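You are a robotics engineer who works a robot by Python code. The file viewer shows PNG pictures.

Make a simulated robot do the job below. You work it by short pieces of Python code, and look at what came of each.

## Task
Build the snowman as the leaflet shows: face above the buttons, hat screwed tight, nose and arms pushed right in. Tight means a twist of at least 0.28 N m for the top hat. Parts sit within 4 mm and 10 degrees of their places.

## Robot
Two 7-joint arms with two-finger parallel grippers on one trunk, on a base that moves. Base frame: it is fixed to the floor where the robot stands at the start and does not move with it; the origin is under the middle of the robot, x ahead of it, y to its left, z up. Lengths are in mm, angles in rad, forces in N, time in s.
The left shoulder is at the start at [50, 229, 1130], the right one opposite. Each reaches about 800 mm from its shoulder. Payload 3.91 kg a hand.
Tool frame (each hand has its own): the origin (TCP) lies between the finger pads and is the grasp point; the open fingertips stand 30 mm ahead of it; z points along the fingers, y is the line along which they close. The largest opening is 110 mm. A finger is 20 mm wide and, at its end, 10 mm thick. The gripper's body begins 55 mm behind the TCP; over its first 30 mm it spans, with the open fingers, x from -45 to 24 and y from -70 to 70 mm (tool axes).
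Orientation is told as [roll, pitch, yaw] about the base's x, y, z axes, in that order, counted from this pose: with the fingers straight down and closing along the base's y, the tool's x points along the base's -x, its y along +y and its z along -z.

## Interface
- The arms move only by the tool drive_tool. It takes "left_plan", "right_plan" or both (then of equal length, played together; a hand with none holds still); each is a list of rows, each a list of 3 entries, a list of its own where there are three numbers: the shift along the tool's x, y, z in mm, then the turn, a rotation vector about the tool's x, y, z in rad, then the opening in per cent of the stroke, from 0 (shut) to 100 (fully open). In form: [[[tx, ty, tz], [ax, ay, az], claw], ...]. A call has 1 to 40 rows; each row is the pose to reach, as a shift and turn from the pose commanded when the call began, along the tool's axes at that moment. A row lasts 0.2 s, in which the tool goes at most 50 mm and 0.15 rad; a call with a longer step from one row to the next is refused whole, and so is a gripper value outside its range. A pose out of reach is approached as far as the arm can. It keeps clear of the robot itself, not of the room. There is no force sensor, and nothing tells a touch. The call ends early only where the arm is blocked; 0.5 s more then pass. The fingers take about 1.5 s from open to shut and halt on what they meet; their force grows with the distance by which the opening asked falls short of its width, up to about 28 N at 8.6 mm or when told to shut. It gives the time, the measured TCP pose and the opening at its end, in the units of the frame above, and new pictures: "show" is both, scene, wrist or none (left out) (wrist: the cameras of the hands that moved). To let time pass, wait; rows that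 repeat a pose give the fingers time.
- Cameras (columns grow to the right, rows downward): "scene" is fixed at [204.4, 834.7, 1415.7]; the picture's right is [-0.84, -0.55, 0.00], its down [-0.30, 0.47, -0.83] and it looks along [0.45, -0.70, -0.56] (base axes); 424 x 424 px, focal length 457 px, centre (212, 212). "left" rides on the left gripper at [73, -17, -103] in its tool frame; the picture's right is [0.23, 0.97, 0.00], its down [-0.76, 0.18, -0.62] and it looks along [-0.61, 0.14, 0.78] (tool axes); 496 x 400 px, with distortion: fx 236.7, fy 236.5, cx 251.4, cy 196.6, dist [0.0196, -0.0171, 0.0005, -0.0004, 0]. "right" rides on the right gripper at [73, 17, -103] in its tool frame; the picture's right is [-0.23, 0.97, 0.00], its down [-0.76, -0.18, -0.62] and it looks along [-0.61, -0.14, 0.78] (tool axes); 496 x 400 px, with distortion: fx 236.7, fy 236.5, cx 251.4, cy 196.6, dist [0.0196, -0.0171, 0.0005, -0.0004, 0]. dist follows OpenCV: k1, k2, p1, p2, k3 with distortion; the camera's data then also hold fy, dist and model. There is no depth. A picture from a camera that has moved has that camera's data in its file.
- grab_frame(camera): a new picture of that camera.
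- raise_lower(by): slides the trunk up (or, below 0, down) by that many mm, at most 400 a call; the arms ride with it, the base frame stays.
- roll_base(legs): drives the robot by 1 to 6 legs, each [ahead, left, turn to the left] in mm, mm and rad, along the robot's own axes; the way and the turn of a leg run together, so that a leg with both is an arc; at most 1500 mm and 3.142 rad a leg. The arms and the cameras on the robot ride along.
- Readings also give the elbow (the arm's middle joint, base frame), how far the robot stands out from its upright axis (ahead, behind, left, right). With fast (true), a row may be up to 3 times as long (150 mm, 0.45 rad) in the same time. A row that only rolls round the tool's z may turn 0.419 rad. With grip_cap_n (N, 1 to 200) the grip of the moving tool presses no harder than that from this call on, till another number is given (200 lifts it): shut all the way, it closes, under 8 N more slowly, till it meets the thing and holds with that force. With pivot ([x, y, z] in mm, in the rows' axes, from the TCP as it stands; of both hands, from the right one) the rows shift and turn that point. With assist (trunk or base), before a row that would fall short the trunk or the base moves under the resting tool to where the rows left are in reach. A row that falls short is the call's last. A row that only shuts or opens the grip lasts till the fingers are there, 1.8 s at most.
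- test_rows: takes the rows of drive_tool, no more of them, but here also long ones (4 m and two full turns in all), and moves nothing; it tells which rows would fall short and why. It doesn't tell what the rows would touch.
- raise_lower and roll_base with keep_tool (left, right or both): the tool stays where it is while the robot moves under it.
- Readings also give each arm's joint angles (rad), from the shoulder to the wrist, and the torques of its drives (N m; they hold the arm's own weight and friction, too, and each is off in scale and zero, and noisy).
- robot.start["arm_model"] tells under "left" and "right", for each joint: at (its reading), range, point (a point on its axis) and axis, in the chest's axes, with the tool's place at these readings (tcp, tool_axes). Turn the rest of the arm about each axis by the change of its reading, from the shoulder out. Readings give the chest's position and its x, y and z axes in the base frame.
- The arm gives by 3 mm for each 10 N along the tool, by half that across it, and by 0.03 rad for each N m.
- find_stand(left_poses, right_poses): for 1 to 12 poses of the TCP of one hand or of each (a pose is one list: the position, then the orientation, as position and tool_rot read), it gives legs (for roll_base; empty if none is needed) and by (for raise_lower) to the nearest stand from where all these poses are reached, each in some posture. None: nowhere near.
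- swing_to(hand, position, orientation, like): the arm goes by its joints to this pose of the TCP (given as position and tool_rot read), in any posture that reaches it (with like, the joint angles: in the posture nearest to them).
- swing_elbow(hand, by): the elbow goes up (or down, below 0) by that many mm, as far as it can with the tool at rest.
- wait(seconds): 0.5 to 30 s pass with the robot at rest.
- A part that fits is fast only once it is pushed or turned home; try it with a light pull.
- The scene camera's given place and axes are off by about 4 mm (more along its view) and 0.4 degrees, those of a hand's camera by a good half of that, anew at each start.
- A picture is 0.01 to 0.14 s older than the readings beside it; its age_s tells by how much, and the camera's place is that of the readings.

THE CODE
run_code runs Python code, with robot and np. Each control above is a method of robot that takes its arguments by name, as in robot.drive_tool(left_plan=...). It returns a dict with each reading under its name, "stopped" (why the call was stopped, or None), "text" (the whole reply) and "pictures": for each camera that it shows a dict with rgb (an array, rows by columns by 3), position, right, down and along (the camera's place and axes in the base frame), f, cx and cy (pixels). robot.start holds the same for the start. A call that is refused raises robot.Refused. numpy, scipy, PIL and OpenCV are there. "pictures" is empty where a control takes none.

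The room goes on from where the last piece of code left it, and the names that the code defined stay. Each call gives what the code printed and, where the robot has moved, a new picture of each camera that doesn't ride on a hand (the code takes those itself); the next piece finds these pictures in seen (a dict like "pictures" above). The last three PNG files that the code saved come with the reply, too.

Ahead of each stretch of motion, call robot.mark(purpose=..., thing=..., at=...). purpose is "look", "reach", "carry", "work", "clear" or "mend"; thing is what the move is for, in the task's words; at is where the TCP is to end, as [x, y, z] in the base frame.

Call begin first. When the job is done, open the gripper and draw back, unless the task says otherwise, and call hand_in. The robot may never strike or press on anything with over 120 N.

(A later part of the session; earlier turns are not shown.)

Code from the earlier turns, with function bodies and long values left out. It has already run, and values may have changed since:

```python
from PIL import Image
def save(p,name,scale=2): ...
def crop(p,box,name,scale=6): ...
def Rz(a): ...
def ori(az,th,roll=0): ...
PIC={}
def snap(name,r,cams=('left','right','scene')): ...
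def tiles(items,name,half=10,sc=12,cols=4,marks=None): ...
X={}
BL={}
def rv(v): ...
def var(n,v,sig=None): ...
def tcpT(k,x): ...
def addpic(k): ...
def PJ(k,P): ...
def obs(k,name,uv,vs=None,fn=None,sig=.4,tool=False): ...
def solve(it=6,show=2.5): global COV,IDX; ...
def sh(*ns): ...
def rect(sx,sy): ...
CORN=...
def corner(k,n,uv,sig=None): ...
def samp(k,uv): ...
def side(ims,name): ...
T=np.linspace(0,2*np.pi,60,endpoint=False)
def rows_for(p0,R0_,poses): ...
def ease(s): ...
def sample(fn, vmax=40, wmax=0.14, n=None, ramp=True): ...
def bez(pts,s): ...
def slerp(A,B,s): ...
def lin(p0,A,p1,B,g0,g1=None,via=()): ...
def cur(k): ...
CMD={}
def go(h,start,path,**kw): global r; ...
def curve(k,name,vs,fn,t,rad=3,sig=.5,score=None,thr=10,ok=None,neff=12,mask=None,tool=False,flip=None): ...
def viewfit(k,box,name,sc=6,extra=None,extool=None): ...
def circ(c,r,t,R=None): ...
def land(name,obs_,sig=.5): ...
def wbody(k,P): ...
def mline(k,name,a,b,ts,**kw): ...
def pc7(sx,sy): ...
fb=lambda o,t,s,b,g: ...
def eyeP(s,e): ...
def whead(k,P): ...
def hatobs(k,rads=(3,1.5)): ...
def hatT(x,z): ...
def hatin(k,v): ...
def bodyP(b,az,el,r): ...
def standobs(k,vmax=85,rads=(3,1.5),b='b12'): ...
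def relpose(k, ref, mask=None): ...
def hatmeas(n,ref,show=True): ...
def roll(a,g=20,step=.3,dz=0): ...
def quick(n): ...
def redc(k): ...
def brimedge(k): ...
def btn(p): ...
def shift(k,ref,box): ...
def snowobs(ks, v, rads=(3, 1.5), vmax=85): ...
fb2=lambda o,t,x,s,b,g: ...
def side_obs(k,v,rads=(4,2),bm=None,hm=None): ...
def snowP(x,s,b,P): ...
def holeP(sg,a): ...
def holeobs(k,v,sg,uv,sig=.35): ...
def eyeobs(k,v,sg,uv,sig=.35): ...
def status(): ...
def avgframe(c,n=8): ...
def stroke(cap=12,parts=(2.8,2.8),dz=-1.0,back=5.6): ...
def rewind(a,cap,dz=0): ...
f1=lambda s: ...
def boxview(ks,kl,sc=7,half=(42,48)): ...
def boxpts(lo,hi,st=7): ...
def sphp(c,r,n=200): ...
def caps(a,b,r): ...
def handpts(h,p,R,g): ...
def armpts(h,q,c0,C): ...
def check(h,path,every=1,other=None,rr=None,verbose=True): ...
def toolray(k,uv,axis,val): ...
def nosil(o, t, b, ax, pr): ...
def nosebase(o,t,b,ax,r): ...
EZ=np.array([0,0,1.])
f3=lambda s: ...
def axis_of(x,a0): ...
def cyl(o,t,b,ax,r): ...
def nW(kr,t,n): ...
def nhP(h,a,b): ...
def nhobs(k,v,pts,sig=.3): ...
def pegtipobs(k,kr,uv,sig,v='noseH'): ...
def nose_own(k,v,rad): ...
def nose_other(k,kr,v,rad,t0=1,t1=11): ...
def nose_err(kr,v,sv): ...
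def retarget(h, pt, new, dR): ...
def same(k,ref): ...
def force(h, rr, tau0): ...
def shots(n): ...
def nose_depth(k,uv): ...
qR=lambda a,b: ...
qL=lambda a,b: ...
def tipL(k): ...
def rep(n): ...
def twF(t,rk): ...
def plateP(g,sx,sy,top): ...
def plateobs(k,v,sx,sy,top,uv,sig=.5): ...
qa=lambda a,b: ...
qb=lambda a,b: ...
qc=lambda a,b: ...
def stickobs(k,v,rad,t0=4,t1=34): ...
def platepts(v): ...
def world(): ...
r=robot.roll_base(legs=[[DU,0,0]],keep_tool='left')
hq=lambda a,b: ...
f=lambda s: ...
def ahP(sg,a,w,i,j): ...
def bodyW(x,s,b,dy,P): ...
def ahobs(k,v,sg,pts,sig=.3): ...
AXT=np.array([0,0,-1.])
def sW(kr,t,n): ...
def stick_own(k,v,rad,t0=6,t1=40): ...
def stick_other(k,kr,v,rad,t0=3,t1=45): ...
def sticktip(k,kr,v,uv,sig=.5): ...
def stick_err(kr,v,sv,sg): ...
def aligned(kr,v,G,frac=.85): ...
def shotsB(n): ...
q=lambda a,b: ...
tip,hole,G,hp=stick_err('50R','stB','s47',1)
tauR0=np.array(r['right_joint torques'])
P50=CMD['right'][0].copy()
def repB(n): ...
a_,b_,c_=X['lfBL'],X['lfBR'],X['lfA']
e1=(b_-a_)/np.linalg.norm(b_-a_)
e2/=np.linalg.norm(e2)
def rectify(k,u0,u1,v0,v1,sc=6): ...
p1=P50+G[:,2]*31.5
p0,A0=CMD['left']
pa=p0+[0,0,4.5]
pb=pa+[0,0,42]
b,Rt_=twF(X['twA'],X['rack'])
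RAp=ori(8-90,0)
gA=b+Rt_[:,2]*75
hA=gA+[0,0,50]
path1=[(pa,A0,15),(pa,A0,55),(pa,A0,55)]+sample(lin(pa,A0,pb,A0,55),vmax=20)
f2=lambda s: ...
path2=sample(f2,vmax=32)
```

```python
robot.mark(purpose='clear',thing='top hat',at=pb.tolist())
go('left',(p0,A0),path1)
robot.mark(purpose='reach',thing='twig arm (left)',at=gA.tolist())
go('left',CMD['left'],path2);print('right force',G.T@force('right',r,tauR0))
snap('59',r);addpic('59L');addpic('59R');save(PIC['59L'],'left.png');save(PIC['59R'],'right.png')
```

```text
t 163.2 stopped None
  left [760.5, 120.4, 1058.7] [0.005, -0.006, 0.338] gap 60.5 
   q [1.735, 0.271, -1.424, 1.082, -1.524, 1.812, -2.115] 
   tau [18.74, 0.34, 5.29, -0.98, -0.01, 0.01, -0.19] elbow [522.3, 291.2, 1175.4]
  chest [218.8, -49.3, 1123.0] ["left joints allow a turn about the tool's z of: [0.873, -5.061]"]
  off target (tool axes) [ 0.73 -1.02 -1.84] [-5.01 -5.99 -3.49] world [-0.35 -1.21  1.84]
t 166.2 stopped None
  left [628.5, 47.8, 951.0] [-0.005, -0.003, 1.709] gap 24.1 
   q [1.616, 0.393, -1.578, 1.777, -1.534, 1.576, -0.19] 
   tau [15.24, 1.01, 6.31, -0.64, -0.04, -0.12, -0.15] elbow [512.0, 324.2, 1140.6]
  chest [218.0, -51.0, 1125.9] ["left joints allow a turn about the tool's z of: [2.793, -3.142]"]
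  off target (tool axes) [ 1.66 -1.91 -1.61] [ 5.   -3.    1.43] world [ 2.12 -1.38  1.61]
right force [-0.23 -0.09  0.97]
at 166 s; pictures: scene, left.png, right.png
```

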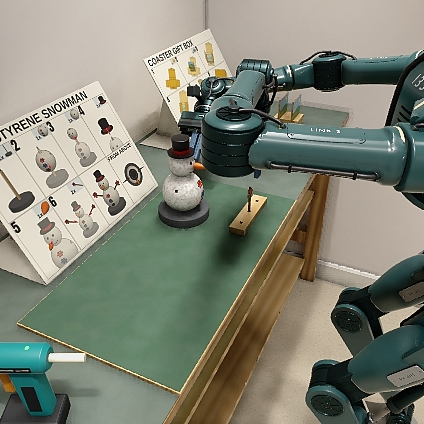

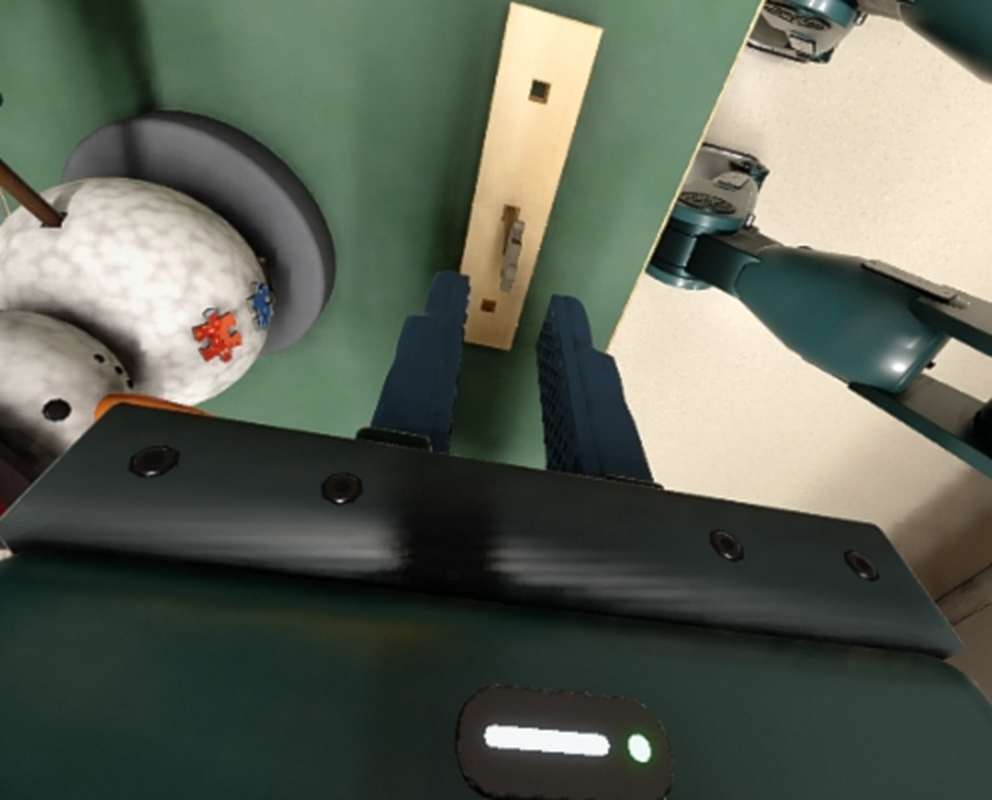

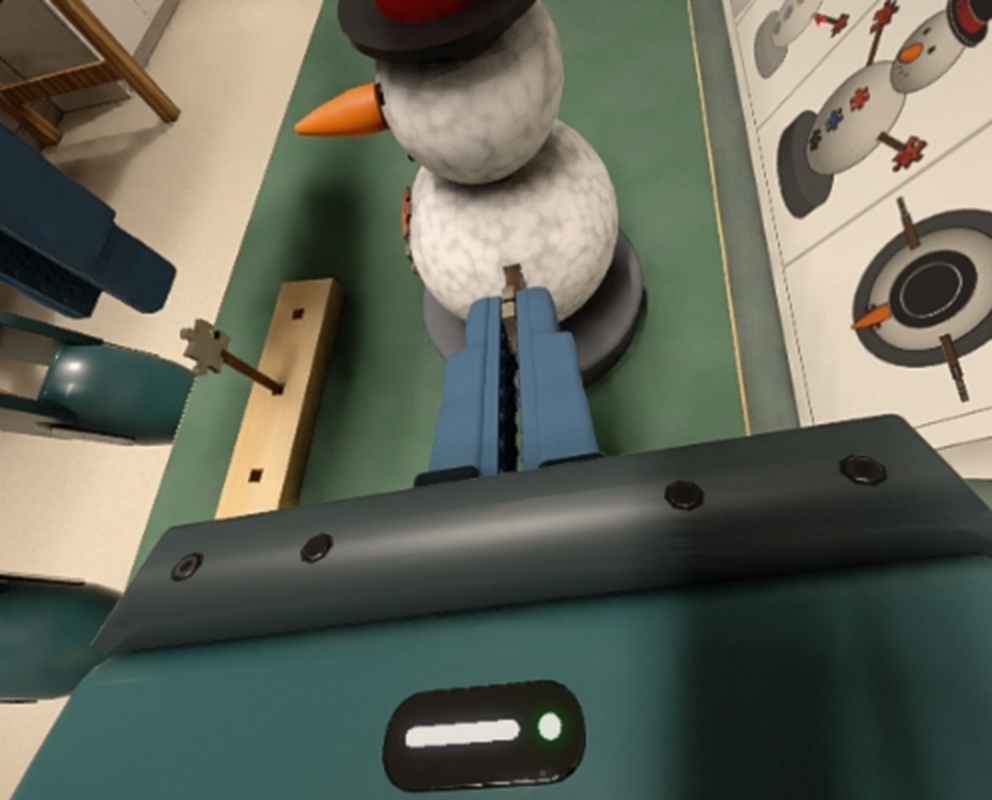

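```python
var('rack2',X['rack'],[1,1,.1,.7,.1,.1]);BL['rack2z']=(['rack2','rack'],lambda a,b:(a-b)[[2,4,5]]/.1,False);BL.pop(('prior','rack2'));BL['rack2xy']=(['rack2','rack'],lambda a,b:(a-b)[[0,1,3]]/[.7,.7,.5],False)
def corner2(k,n,uv,sig=.4): _,sx,sy=CORN[n];obs(k,n,uv,['rack2'],rect(sx,sy),sig=sig)
for n,uv in(('r2',(149.6,127.7)),('r3',(173.0,126.0)),('r1',(123.5,233.0)),('r4',(150.8,232.7))): corner2('49R',n,uv,.5)
for key in [k for k in BL if k[0]=='pt' and k[1]=='50R' and k[2] in('r1','r2','r3','r4')]: BL.pop(key)
pts=[('59L','r4',(510/2,2.5/2)),('59L','r1',(603/2,27/2)),('59L','r2',(509/2,351/2)),('59R','r2',(281/2,282.5/2)),('59R','r3',(333/2,279/2))]
tiles([(k,uv,n) for k,n,uv in pts],'c.png',cols=5)
for k,n,uv in pts: corner2(k,n,uv,.5)
var('s59',X['s47'],[2,2,2]);solve()
for rad in(2.5,1.5):
    curve('59R','body',['s59','stand','b12','body'],fb2,T,rad=rad,score=[-.5,0,-.5],thr=18,ok=lambda a,b:a.min()>110 and b.max()<150,mask=lambda e:(e[:,1]>64)&(abs(e[:,0]-254)>32)&(e[:,0]>212))
    curve('59L','body',['s59','stand','b12','body'],fb2,T,rad=rad,score=[-.5,0,-.5],thr=18,ok=lambda a,b:a.min()>110 and b.max()<150,mask=lambda e:(e[:,1]<198)&((e[:,1]<135)|(e[:,1]>172)))
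    curve('59S','body',['s59','stand','b12','body'],fb2,T,rad=rad,score=[-.5,0,-.5],thr=25,ok=lambda a,b:a.min()>90 and b.max()<160,mask=lambda e:(e[:,0]<199)&(e[:,1]>178))
    solve()
eyeobs('59L','s59',1,(56.5/2,409.5/2),.5)
var('twA2',X['twA'],[.8,.8,15,15,3])
for rad in(2,1.3): stickobs('59R','twA2',rad,5,36);solve()
sh('rack2','twA2','s59','T59L')
a,A=cur('59L');b,Rt_=twF(X['twA2'],X['rack']);print('plate centre in tool',A.T@(b+Rt_[:,2]*52-a))
side([viewfit('59L',(228,90,280,180),None,10,extra=platepts('twA2')),viewfit('59R',(85,150,150,205),None,10,extra=platepts('twA2'))],'a.png')
```

```text
rack2 [626.35  49.31 824.45   8.01  17.91  75.15] +- [0.35 0.33 0.34 0.16 0.11 0.15]
twA2 [626.6   49.11  -0.15  -3.68   7.34] +- [ 0.76  0.47 10.55 14.5   3.  ]
s59 [761.36 122.45  16.78] +- [0.31 0.35 0.62]
T59L [ 0.17  0.97 -0.38  0.19  0.12  1.51] +- [0.34 0.34 0.34 1.01 1.01 1.  ]
plate centre in tool [-0.43  2.56 74.19]
at 166 s; pictures: c.png, a.png
```

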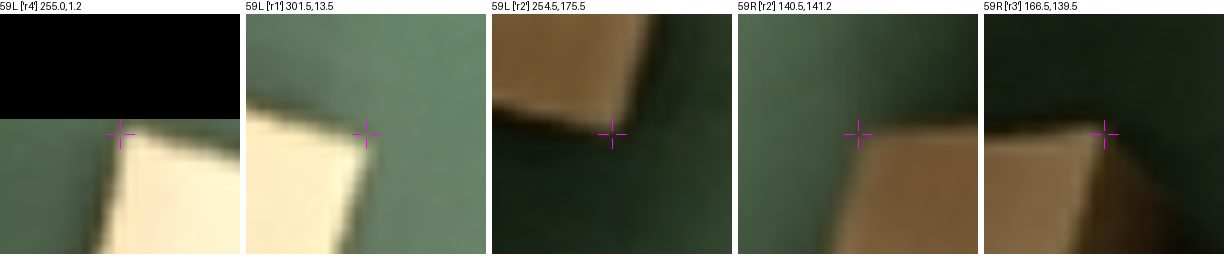

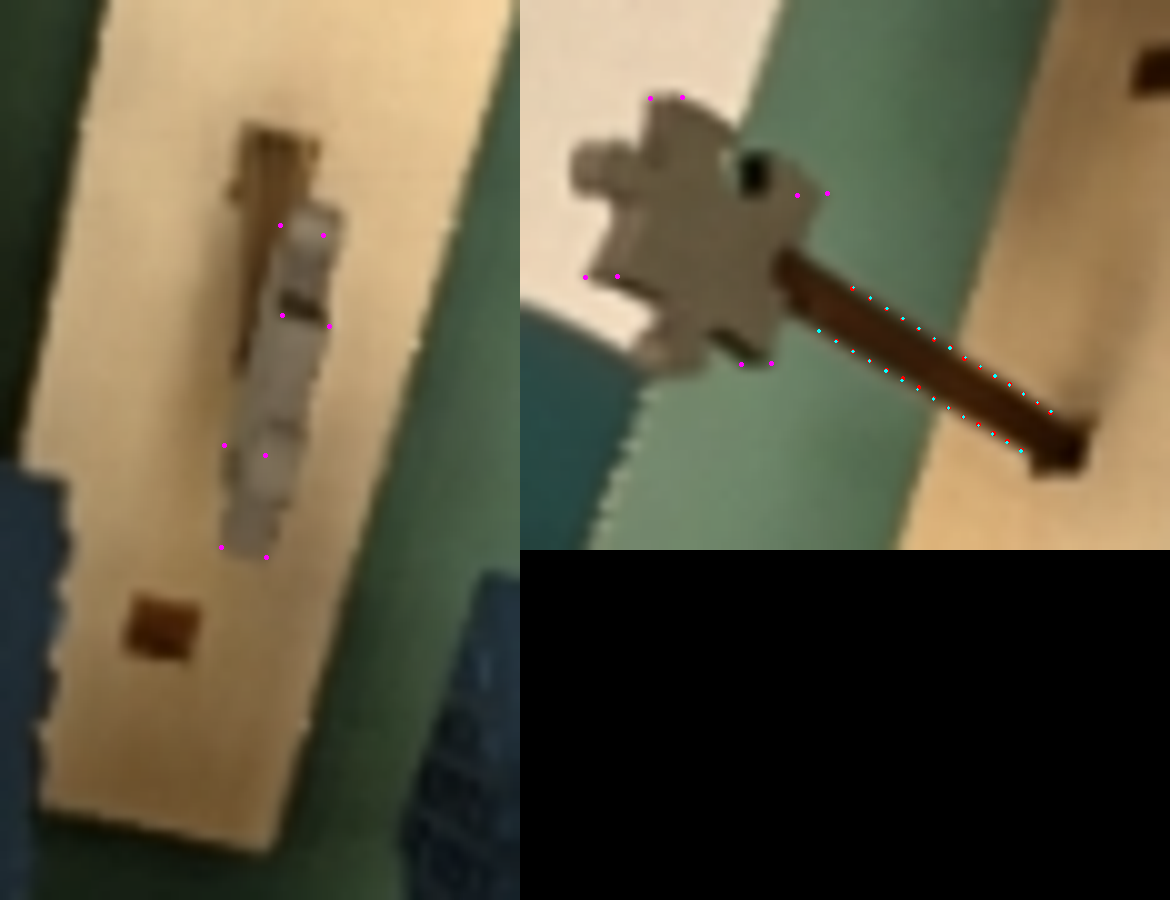

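```python
p0,A0=cur('59L');gA=b+Rt_[:,2]*76;gA[:2]=b[:2]+Rt_[:2,2]*52
path=sample(lin(p0,A0,gA,RAp,22,14,via=[gA+[0,0,25]]),vmax=18)
go('left',(p0,A0),path+[(gA,RAp,0)])
snap('60',r);addpic('60L');addpic('60R');save(PIC['60L'],'left.png');crop(PIC['60R'],(60,120,160,215),'a.png',9)
```

```text
t 167.8 stopped None
  left [625.3, 48.5, 900.2] [0.003, -0.002, 1.708] gap 3.6 
   q [1.531, 0.396, -1.635, 1.777, -1.62, 1.503, -0.19] 
   tau [15.71, 0.51, 6.61, -0.42, -0.09, -0.06, -0.18] elbow [509.7, 322.8, 1113.7]
  chest [218.0, -51.0, 1125.9] ["left joints allow a turn about the tool's z of: [2.793, -3.142]"]
  off target (tool axes) [0.46 1.18 0.23] [-3.   -2.    2.42] world [-1.1  -0.62 -0.23]
at 168 s; pictures: scene, left.png, a.png
```

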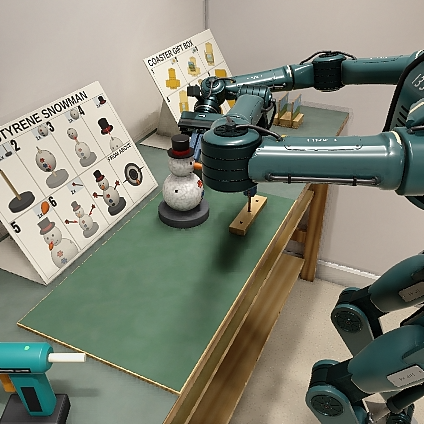

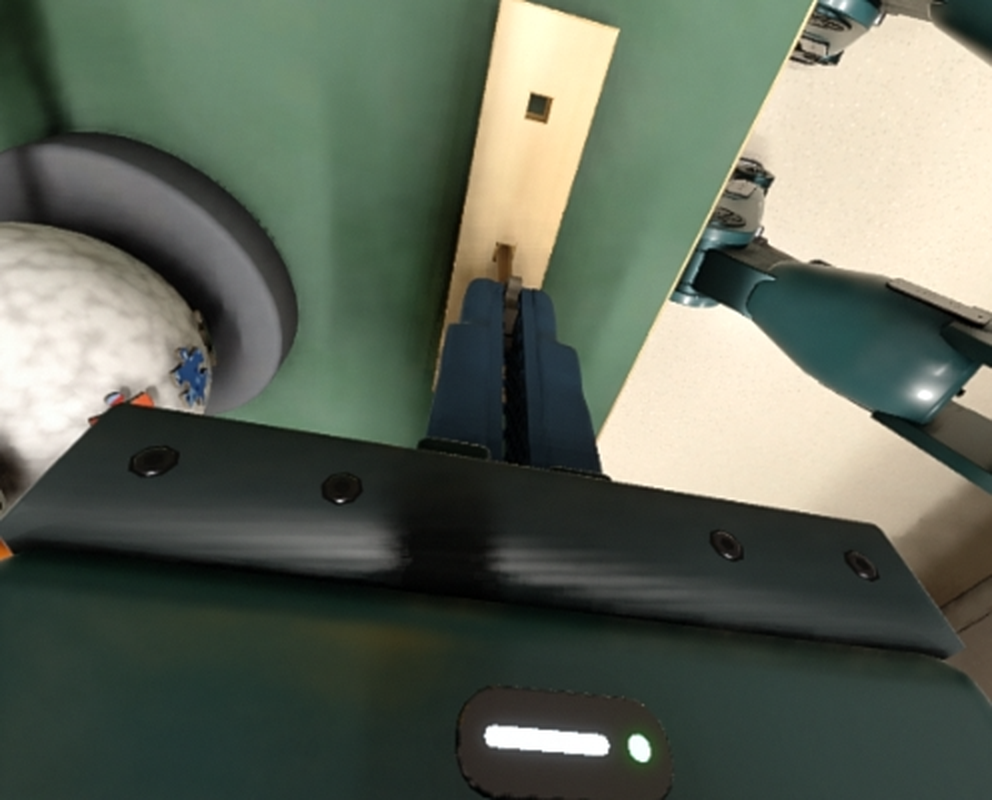

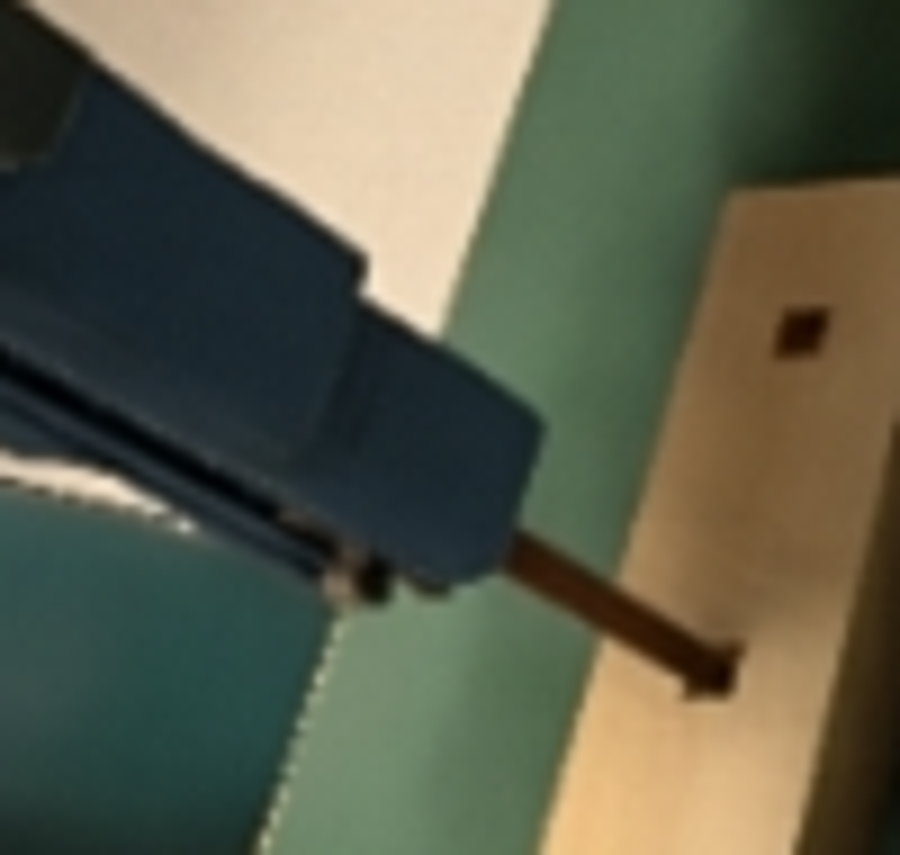

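```python
corner2('60L','r1',(620/2,27.5/2),.5)
var('holes',[0,50],[1,1])
def rhole(i): return lambda rk,h:rk[:3]+Rz(rk[3])@np.array([h[0],i*h[1],0])
obs('60L','hB',(538.5/2,107.5/2),['rack2','holes'],rhole(-1));obs('59L','hB',(539.5/2,91.5/2),['rack2','holes'],rhole(-1));obs('59L','hN',(228+162/10,90+628/10),['rack2','holes'],rhole(1));obs('59R','hN',(298.5/2,314/2),['rack2','holes'],rhole(1));obs('59R','hB',(255/2,475/2),['rack2','holes'],rhole(-1))
same('60R','59R');solve()
a,A=cur('60L');b,Rt_=twF(X['twA2'],X['rack']);fA=A.T@(b-a);print('foot in hand',fA)
p0,A0=CMD['left'];up=p0+[0,0,26]
robot.mark(purpose='carry',thing='twig arm (left)',at=(np.r_[X['s59'][:2],X['stand'][2]+45.2]-ori(X['s59'][2]+1-90,61.8)[:,2]*111).tolist())
go('left',(p0,A0),sample(lin(p0,A0,up,A0,0),vmax=8))
snap('61',r);addpic('61L');addpic('61R');same('61R','59R')
side([viewfit('61L',(232,105,278,160),None,15),viewfit('61R',(85,145,155,205),None,13)],'a.png')
SNOW='s59';RACKED={};x=X['s59'];bc=np.r_[x[:2],X['stand'][2]+X['b12'][2]];Ra=ori(x[2]+X['dyaw'][0]-90,90-X['armL'][1]);tipT=fA+[0,0,15.2]
ps=bc-Ra[:,2]*(46.5+16)-Ra@tipT
f=lambda s:(bez([up,up+[-25,70,25],ps-50*Ra[:,2]+[-60,-20,-15],ps-25*Ra[:,2],ps],s),slerp(A0,Ra,ease(s)),0)
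path=sample(f,vmax=32);check('left',path,1);print([ (p+R@tipT).round().tolist() for p,R,g in path])
print(robot.test_rows(left_plan=rows_for(up,A0,path+[(ps+50*Ra[:,2],Ra,0)]))['text'])
```

```text
foot in hand [ 0.27 -0.56 75.71]
t 169.1 stopped None
  left [625.3, 49.7, 927.4] [0.003, -0.002, 1.708] gap 3.4 
   q [1.569, 0.4, -1.602, 1.785, -1.576, 1.541, -0.188] 
   tau [15.58, 0.22, 6.13, -1.19, -0.01, -0.02, -0.13] elbow [512.9, 326.2, 1128.2]
  chest [218.0, -51.0, 1125.9] ["left joints allow a turn about the tool's z of: [2.793, -3.142]"]
  off target (tool axes) [-0.73  1.01 -0.97] [-3.   -2.    2.42] world [-1.1   0.58  0.97]
1 [623.  64. 931.] e0 [ 1.58  0.46 -1.59  1.83 -1.57  1.54 -0.2 ] {'snow': 60, 'rack': 76, 'nose': 49, 'other': 97}
2 [620.  95. 938.] e0 [ 1.57  0.58 -1.57  1.89 -1.56  1.52 -0.26] {'snow': 59, 'rack': 82, 'nose': 54, 'other': 115}
3 [623. 126. 943.] e0 [ 1.56  0.71 -1.54  1.92 -1.54  1.47 -0.35] {'snow': 57, 'rack': 87, 'nose': 60, 'other': 136}
4 [629. 157. 947.] e0 [ 1.53  0.84 -1.5   1.92 -1.49  1.4  -0.47] {'snow': 62, 'rack': 96, 'nose': 68, 'other': 156}
5 [639. 187. 950.] e0 [ 1.48  0.95 -1.45  1.88 -1.42  1.32 -0.62] {'snow': 78, 'rack': 108, 'nose': 81, 'other': 166}
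6 [651. 213. 952.] e0 [ 1.42  1.03 -1.4   1.8  -1.31  1.24 -0.78] {'snow': 83, 'rack': 123, 'nose': 93, 'other': 174}
7 [665. 233. 954.] e0 [ 1.36  1.07 -1.36  1.71 -1.18  1.18 -0.94] {'snow': 87, 'rack': 139, 'nose': 102, 'other': 182}
8 [680. 249. 954.] e0 [ 1.29  1.08 -1.3   1.61 -1.04  1.15 -1.08] {'snow': 89, 'rack': 152, 'nose': 109, 'other': 187}
9 [696. 258. 954.] e0 [ 1.22  1.06 -1.25  1.5  -0.91  1.13 -1.22] {'snow': 89, 'rack': 162, 'nose': 111, 'other': 189}
10 [714. 258. 951.] e0 [ 1.15  1.01 -1.2   1.39 -0.79  1.12 -1.33] {'snow': 82, 'rack': 167, 'nose': 106, 'other': 182}
11 [719. 251. 947.] e0 [ 1.13  0.98 -1.19  1.37 -0.77  1.1  -1.35] {'snow': 74, 'rack': 164, 'nose': 99, 'other': 174}
[[623.0, 63.0, 840.0], [622.0, 90.0, 847.0], [626.0, 114.0, 853.0], [635.0, 136.0, 859.0], [647.0, 155.0, 865.0], [663.0, 171.0, 873.0], [680.0, 181.0, 881.0], [698.0, 187.0, 890.0], [717.0, 189.0, 899.0], [739.0, 182.0, 906.0], [744.0, 175.0, 904.0]]
every row is in reach
at 169 s; pictures: scene, a.png
```

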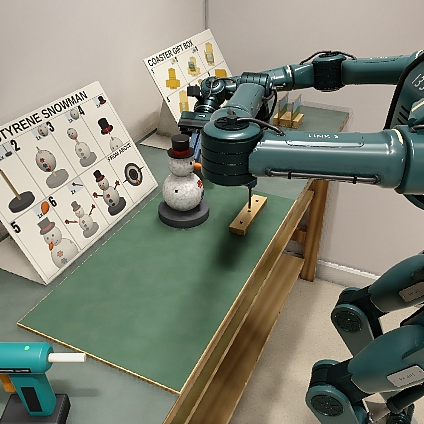

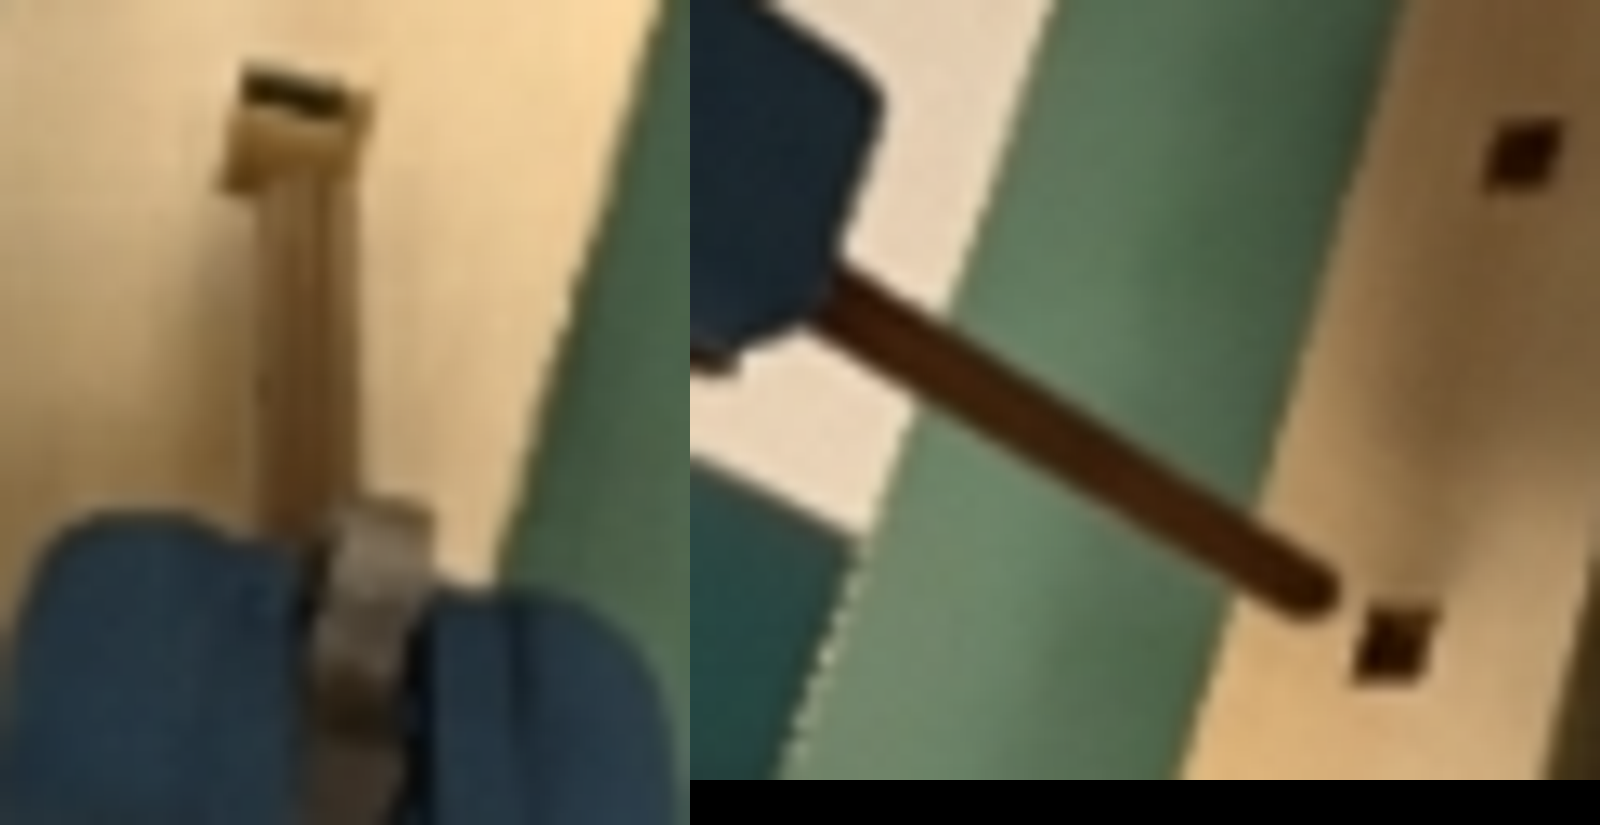

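```python
obs('61L','hA',(232+297/15,105+139/15),['rack2','holes'],rhole(0));obs('61R','hA',(85+(1396-690)/13,145+646/13),['rack2','holes'],rhole(0));obs('61R','hN',(85+(1523-690)/13,145+155/13),['rack2','holes'],rhole(1))
var('stA',[fA[0],fA[1],fA[2]+15,0,0],[.8,1,1.2,12,15])
BL['stAfoot']=(['stA','T60L','twA2','rack'],lambda s,t,w,rk:(lambda P:(P-s[:3])-((P-s[:3])@axis_of(s,AXT))*axis_of(s,AXT))(tcpT('60L',t)[1].T@(twF(w,rk)[0]-tcpT('60L',t)[0]))[:2]/[.4,.7],False)
sticktip('61R','61L','stA',(85+(1323-690)/13,145+601/13));solve()
def stick_other2(k,kr,v,rad,t0=4,t1=50):
    b,ax=sW(kr,X['T'+kr],X[v])
    for sg in(-1,1): curve(k,f'st{sg}',['T'+kr,v,'tw'],lambda o,t,tt,n,g:cyl(o,t,*sW(kr,tt,n),g[0]),sg*np.linspace(t0,t1,16),rad=rad,score=[.2,.6,.2],thr=12,flip=b+20*ax,neff=5,sig=.35)
for rad in(2,1.3): stick_own('61L','stA',rad,5,40);stick_other2('61R','61L','stA',rad);solve()
sh('stA')
side([viewfit('61L',(232,105,278,160),None,12,extool=circ(X['stA'][:3],1.8,T[::5])),viewfit('61R',(85,145,155,205),None,11,extra=[sW('61L',X['T61L'],X['stA'])[0]])],'b.png')
tipT=X['stA'][:3].copy();Rs=Ra@rv(np.cross(-axis_of(X['stA'],AXT),EZ));ps=bc-Ra[:,2]*(46.5+16)-Rs@tipT
f=lambda s:(bez([up,up+[-25,70,25],ps-50*Ra[:,2]+[-60,-20,-15],ps-25*Ra[:,2],ps],s),slerp(A0,Rs,ease(s)),0)
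go('left',CMD['left'],sample(f,vmax=32))
snap('62',r);addpic('62L');addpic('62R');same('62R','59R');save(PIC['62L'],'left.png');crop(PIC['62L'],(230,100,280,160),'a.png',16)
```

```text
stA [ 0.29  0.08 92.1   6.93  2.17] +- [0.39 0.2  0.78 6.97 7.98]
t 171.8 stopped None
  left [719.2, 251.8, 947.4] [0.001, 1.075, 1.883] gap 3.4 
   q [1.122, 0.981, -1.175, 1.374, -0.785, 1.105, -1.337] 
   tau [14.57, 4.66, 6.77, 0.78, 0.62, -0.34, -0.1] elbow [369.7, 451.1, 1051.8]
  chest [218.0, -50.9, 1125.9] ["left joints allow a turn about the tool's z of: [1.745, -4.887]"]
  off target (tool axes) [0.02 1.24 0.4 ] [ 6.63 -2.53 -0.4 ] world [-1.08 -0.71 -0.17]
at 172 s; pictures: scene, b.png, left.png, a.png
```

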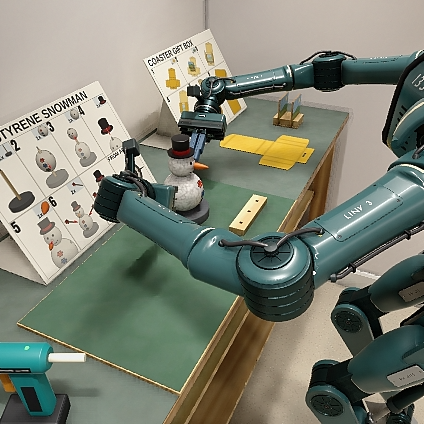

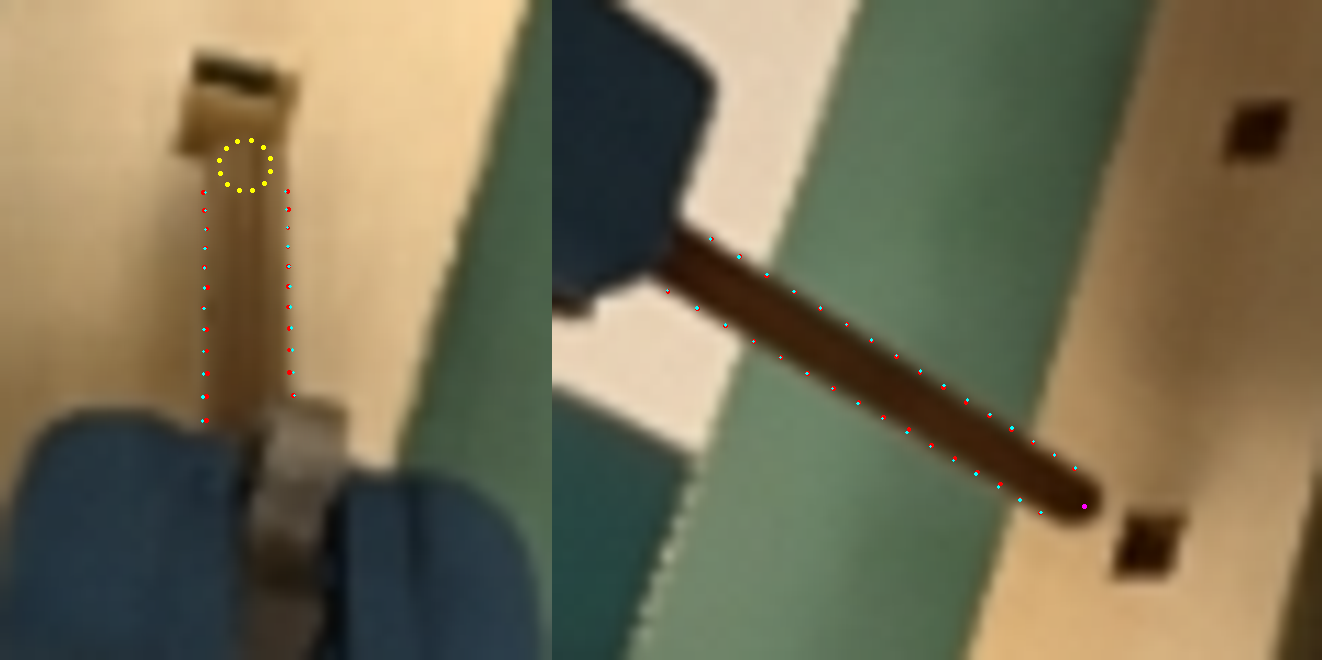

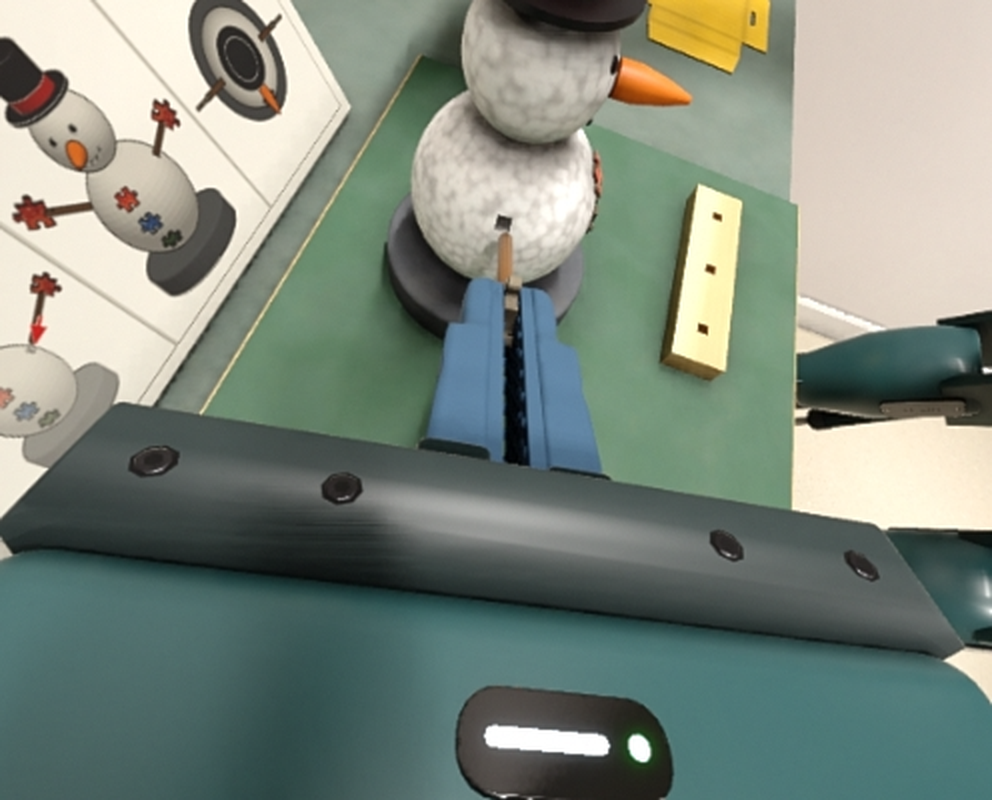

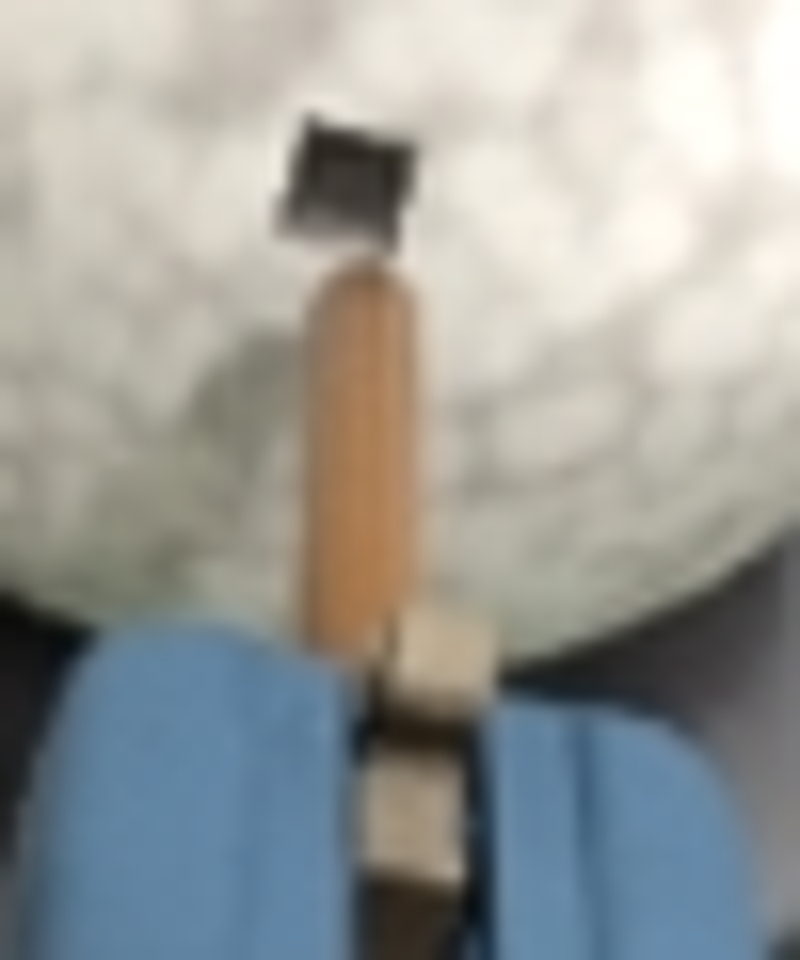

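```python
corner('62L','mBR',(420/2,56/2));corner('62L','mFR',(798/2,206/2));obs('62L','lfBR',(351/2,107/2),sig=.7)
for n,uv in(('r4',(698,184)),('r1',(741.5,199)),('r2',(727,370)),('r3',(670,353))): corner2('62L',n,np.array(uv)/2,.6)
for n,i,uv in(('hB',-1,(718,216.5)),('hA',0,(710.5,269)),('hN',1,(703,329))): obs('62L',n,np.array(uv)/2,['rack2','holes'],rhole(i))
q=lambda a,b:(230+a/16,100+b/16)
ahobs('62L','s59',-1,{(-1,1):q(306,112),(1,1):q(421,143),(1,-1):q(399,256),(-1,-1):q(276,233)})
obs('62L','tiptop',q(366,257),['stA'],lambda n:n[:3]+[1.8,0,0],tool=True,sig=.5)
print(shift('62R','59R',(245,126,268,142)),shift('62R','59R',(144,38,196,72)))
solve()
for rad in(2,1.3):
    stick_own('62L','stA',rad,5,40)
    curve('62L','body',['s59','stand','b12','body'],fb2,T,rad=rad+.5,score=[-.5,0,-.5],thr=18,ok=lambda a,b:a.min()>110 and b.max()<150,mask=lambda e:(e[:,1]>48)&(abs(e[:,0]-252)>22)&(e[:,0]<292))
    curve('62L','head',['s59','stand','h12','head'],fb2,T,rad=rad+.5,thr=18,mask=lambda e:(e[:,1]>3)&(e[:,1]<44)&(e[:,0]<245))
    solve()
sh('stA','s59','dyaw','armL','T62L')
tipA,holeA,GA,hp=stick_err('62L','stA','s59',-1)
viewfit('62L',(195,0,315,160),'a.png',7,extra=hp+list(circ(tipA,1.8,T[::5],GA)));
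```

```text
[-0.08 -0.04] [-0.1  -0.12]
stA [ 0.49  0.11 92.33  0.7   2.12] +- [0.33 0.17 0.74 5.43 7.66]
s59 [761.41 122.47  16.86] +- [0.21 0.26 0.44]
dyaw [1.08] +- [0.43]
armL [46.47 28.08] +- [0.3  0.26]
T62L [ 0.02  0.25  0.02 -0.33  0.26 -0.46] +- [0.27 0.37 0.34 0.91 0.91 0.91]
tip - hole (up,side,in) [ -0.07   0.56 -15.62] axis [ -3.31   1.63 999.99] tool x along side 0.3257157599191627 cmd off [-0.08  1.15  0.17]
at 172 s; pictures: a.png
```

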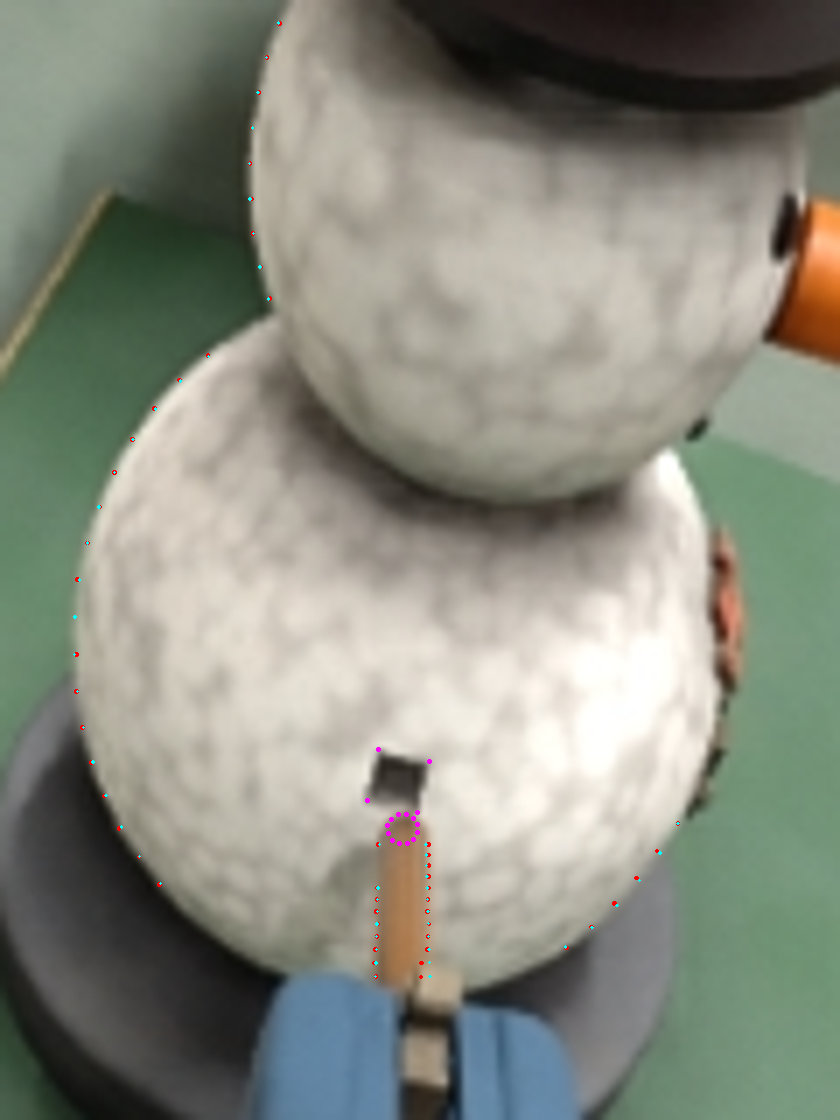

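```python
p0,A0=CMD['left'];p1=p0+GA@[.1,-.5,12.8]
robot.mark(purpose='work',thing='twig arm (push it into the left hole)',at=(p1+30*GA[:,2]).tolist())
go('left',(p0,A0),sample(lin(p0,A0,p1,A0,0),vmax=4))
snap('63',r);addpic('63L');crop(PIC['63L'],(235,105,275,150),'a.png',20)
```

```text
t 173.0 stopped None
  left [722.4, 242.2, 940.8] [0.004, 1.074, 1.884] gap 3.4 
   q [1.117, 0.956, -1.18, 1.368, -0.798, 1.086, -1.333] 
   tau [14.65, 3.69, 6.8, 0.29, 0.64, -0.34, -0.24] elbow [380.3, 450.4, 1047.7]
  chest [218.0, -51.0, 1125.9] ["left joints allow a turn about the tool's z of: [1.745, -4.887]"]
  off target (tool axes) [-1.15  1.66 -0.36] [ 4.51 -3.52 -0.88] world [-1.84  0.32 -0.83]
at 173 s; pictures: scene, a.png
```

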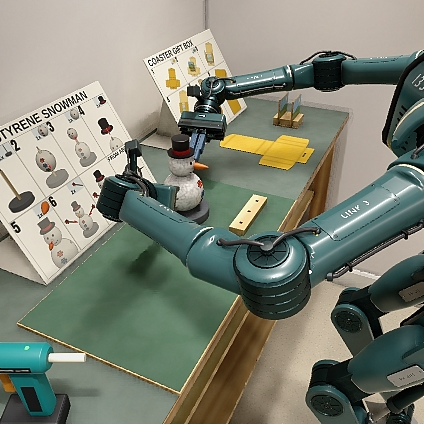

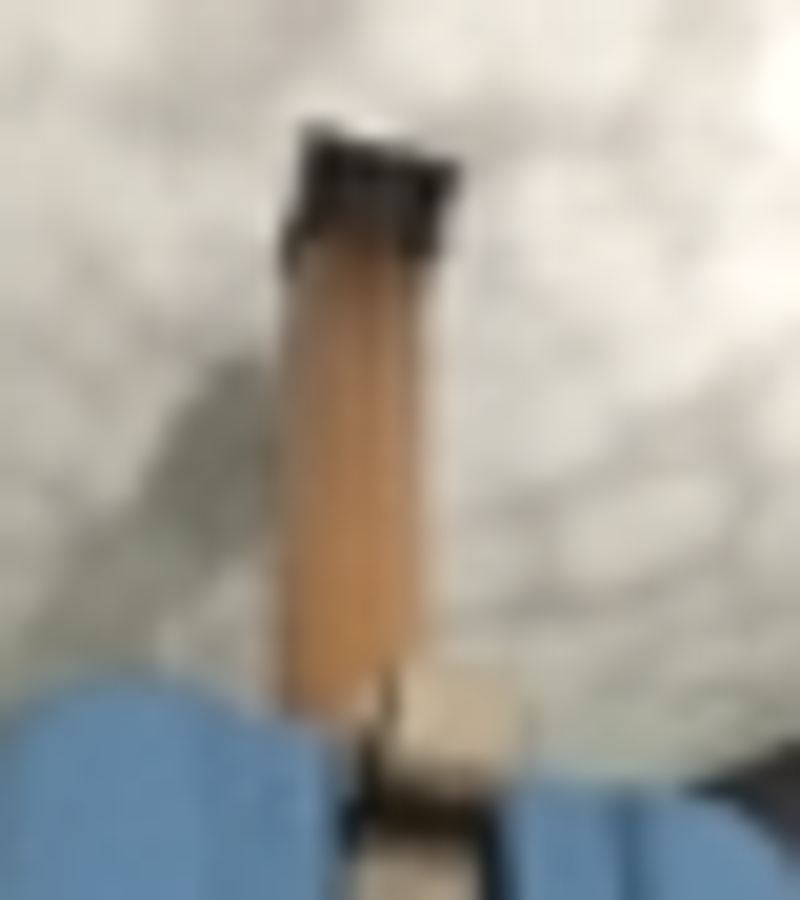

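```python
import inspect
print(CMD)
print(GA, holeA)
print(G, P50)
print(X['stA'], X['s59'])
crop(PIC['63L'],(235,105,270,135),'/tmp/a.png',20)
save(PIC['63L'],'/tmp/b.png')
```

```text
{'left': (array([724.24, 241.88, 941.63]), array([[ 0.15, -0.95,  0.26],
       [-0.45, -0.3 , -0.84],
       [ 0.88,  0.  , -0.47]])), 'right': (array([791.7 ,  28.2 , 926.57]), array([[-0.14,  0.95, -0.27],
       [ 0.45,  0.31,  0.84],
       [ 0.88, -0.01, -0.47]]))}
[[ 0.14 -0.95  0.27]
 [-0.45 -0.31 -0.84]
 [ 0.88  0.   -0.47]] [748.78 161.48 896.66]
[[-0.14  0.95 -0.27]
 [ 0.45  0.31  0.84]
 [ 0.88  0.   -0.47]] [800.21   1.76 941.43]
[ 0.49  0.11 92.33  0.7   2.12] [761.41 122.47  16.86]
at 173 s; pictures: a.png, b.png
```

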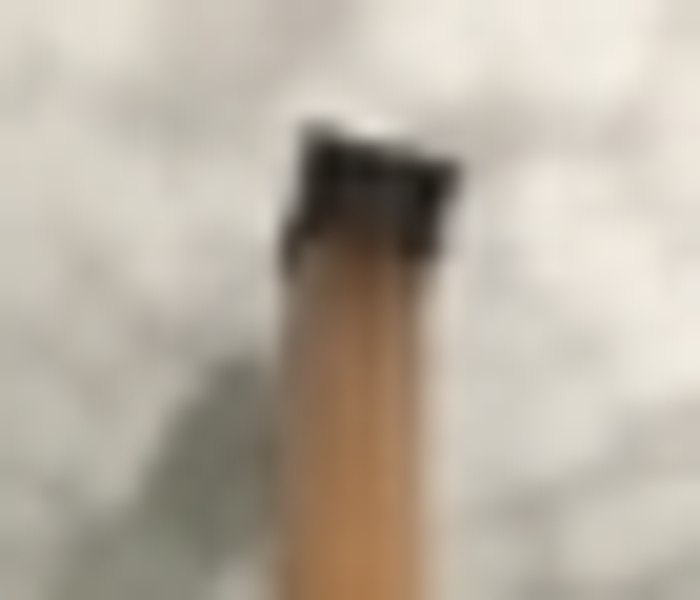

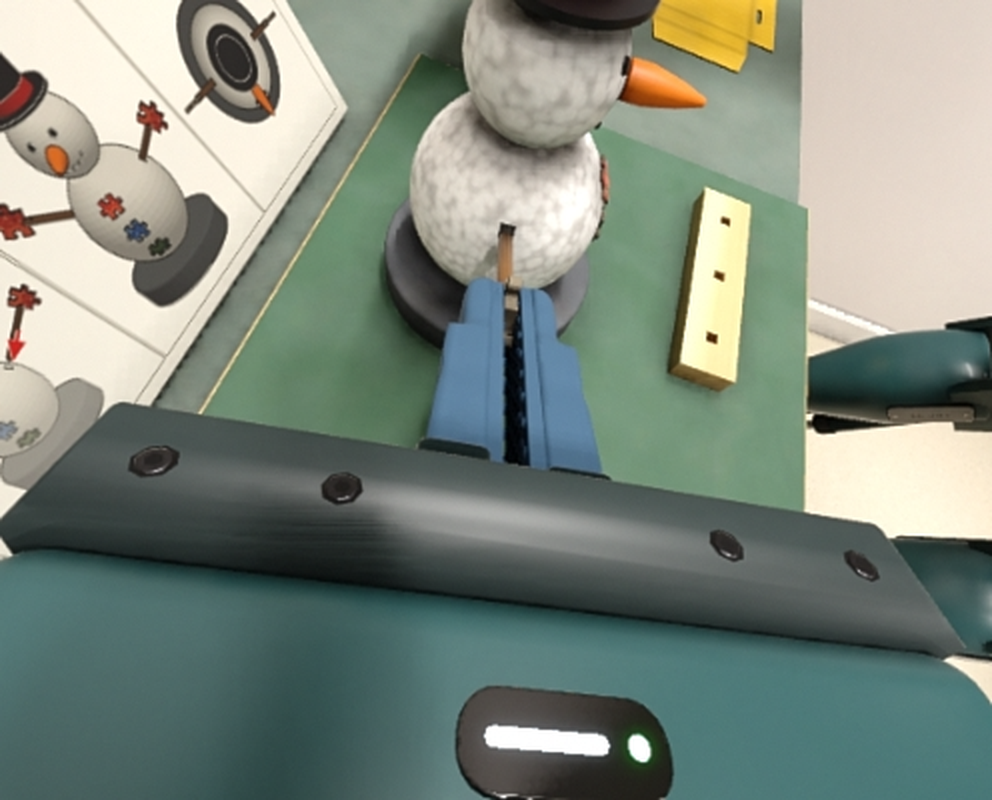

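```python
c=lambda a,b:(235+a/20,105+b/20)
ahobs('63L','s59',-1,{(-1,1):c(303,118),(1,1):c(463,163),(-1,-1):c(278,272)})
solve()
stick_own('63L','stA',2,8,40)
solve()
tip,hole,GA2,cs=stick_err('63L','stA','s59',-1)
print(tip,hole)
viewfit('63L',(235,105,270,150),'/tmp/a.png',20,extra=cs+[tip+GA2[:,0]*2.71,tip])
print(r['left_joint torques'], r['time'] if 'time' in r else None)
```

```text
tip - hole (up,side,in) [-1.   -0.44 -3.63] axis [ -4.82   6.24 999.97] tool x along side -0.463142815296143 cmd off [-0.96  0.35 -0.61]
[748.11 165.07 897.53] [748.82 161.45 896.71]
[14.65, 3.69, 6.8, 0.29, 0.64, -0.34, -0.24] None
at 173 s; pictures: a.png
```

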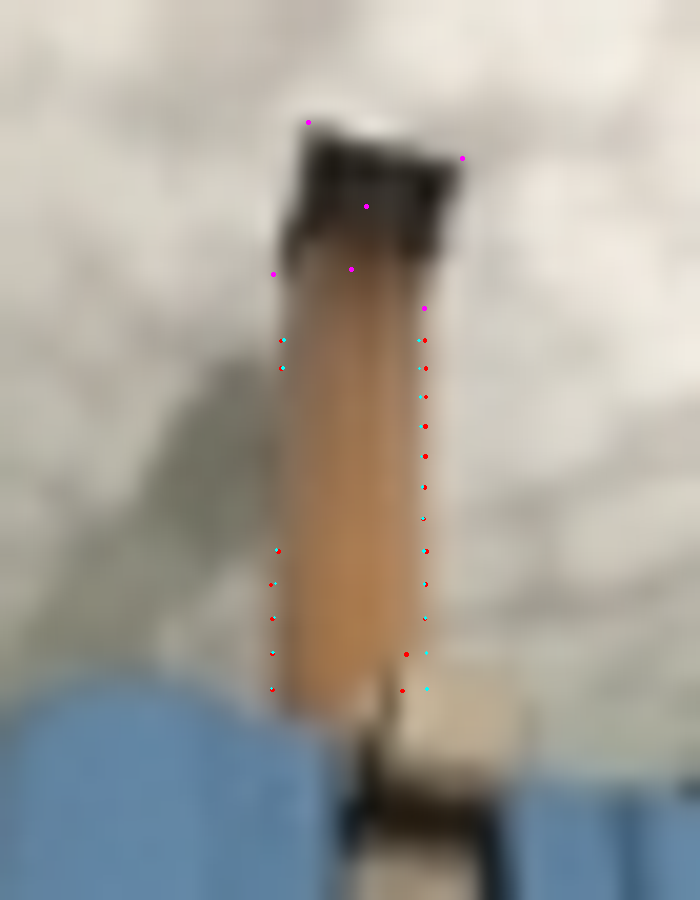

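```python
tauL0=np.array(r['left_joint torques']); r63=r
GA=GA2
p0,A0=CMD['left']
PA0=p0+GA[:,0]*.9+GA[:,1]*.35
path=[(PA0+GA[:,2]*d,A0,0) for d in (.5,1.5,3,4.5,6,7.5,9)]
robot.mark(purpose='work',thing='left arm (twig)',at=list(PA0+GA[:,2]*31))
go('left',CMD['left'],path)
print('F left',GA.T@force('left',r,tauL0),'F right',G.T@force('right',r,tauR0))
snap('64',r)
print('stand',shift('64S','63S',(156,200,213,230)) if '63S' in PIC else None)
print('hole',shift('64R','59R',(245,126,268,142)))
crop(PIC['64L'],(215,85,295,165),'/tmp/a.png',10)
```

```text
t 174.6 stopped None
  left [725.0, 234.2, 939.0] [0.002, 1.074, 1.884] gap 3.4 
   q [1.131, 0.949, -1.213, 1.379, -0.789, 1.056, -1.332] 
   tau [14.19, 2.99, 6.46, 1.0, 0.74, -0.26, -0.2] elbow [377.4, 449.6, 1048.9]
  chest [218.1, -51.0, 1126.1] ["left joints allow a turn about the tool's z of: [1.745, -4.887]"]
  off target (tool axes) [ 0.32  1.3  -1.1 ] [ 6.51 -3.52 -0.88] world [-1.48  0.39  0.81]
F left [0.23 0.71 1.55] F right [-0.35  0.13  1.01]
stand [ 0.48 -1.93]
hole [-0.06  0.01]
at 175 s; pictures: scene, a.png
```

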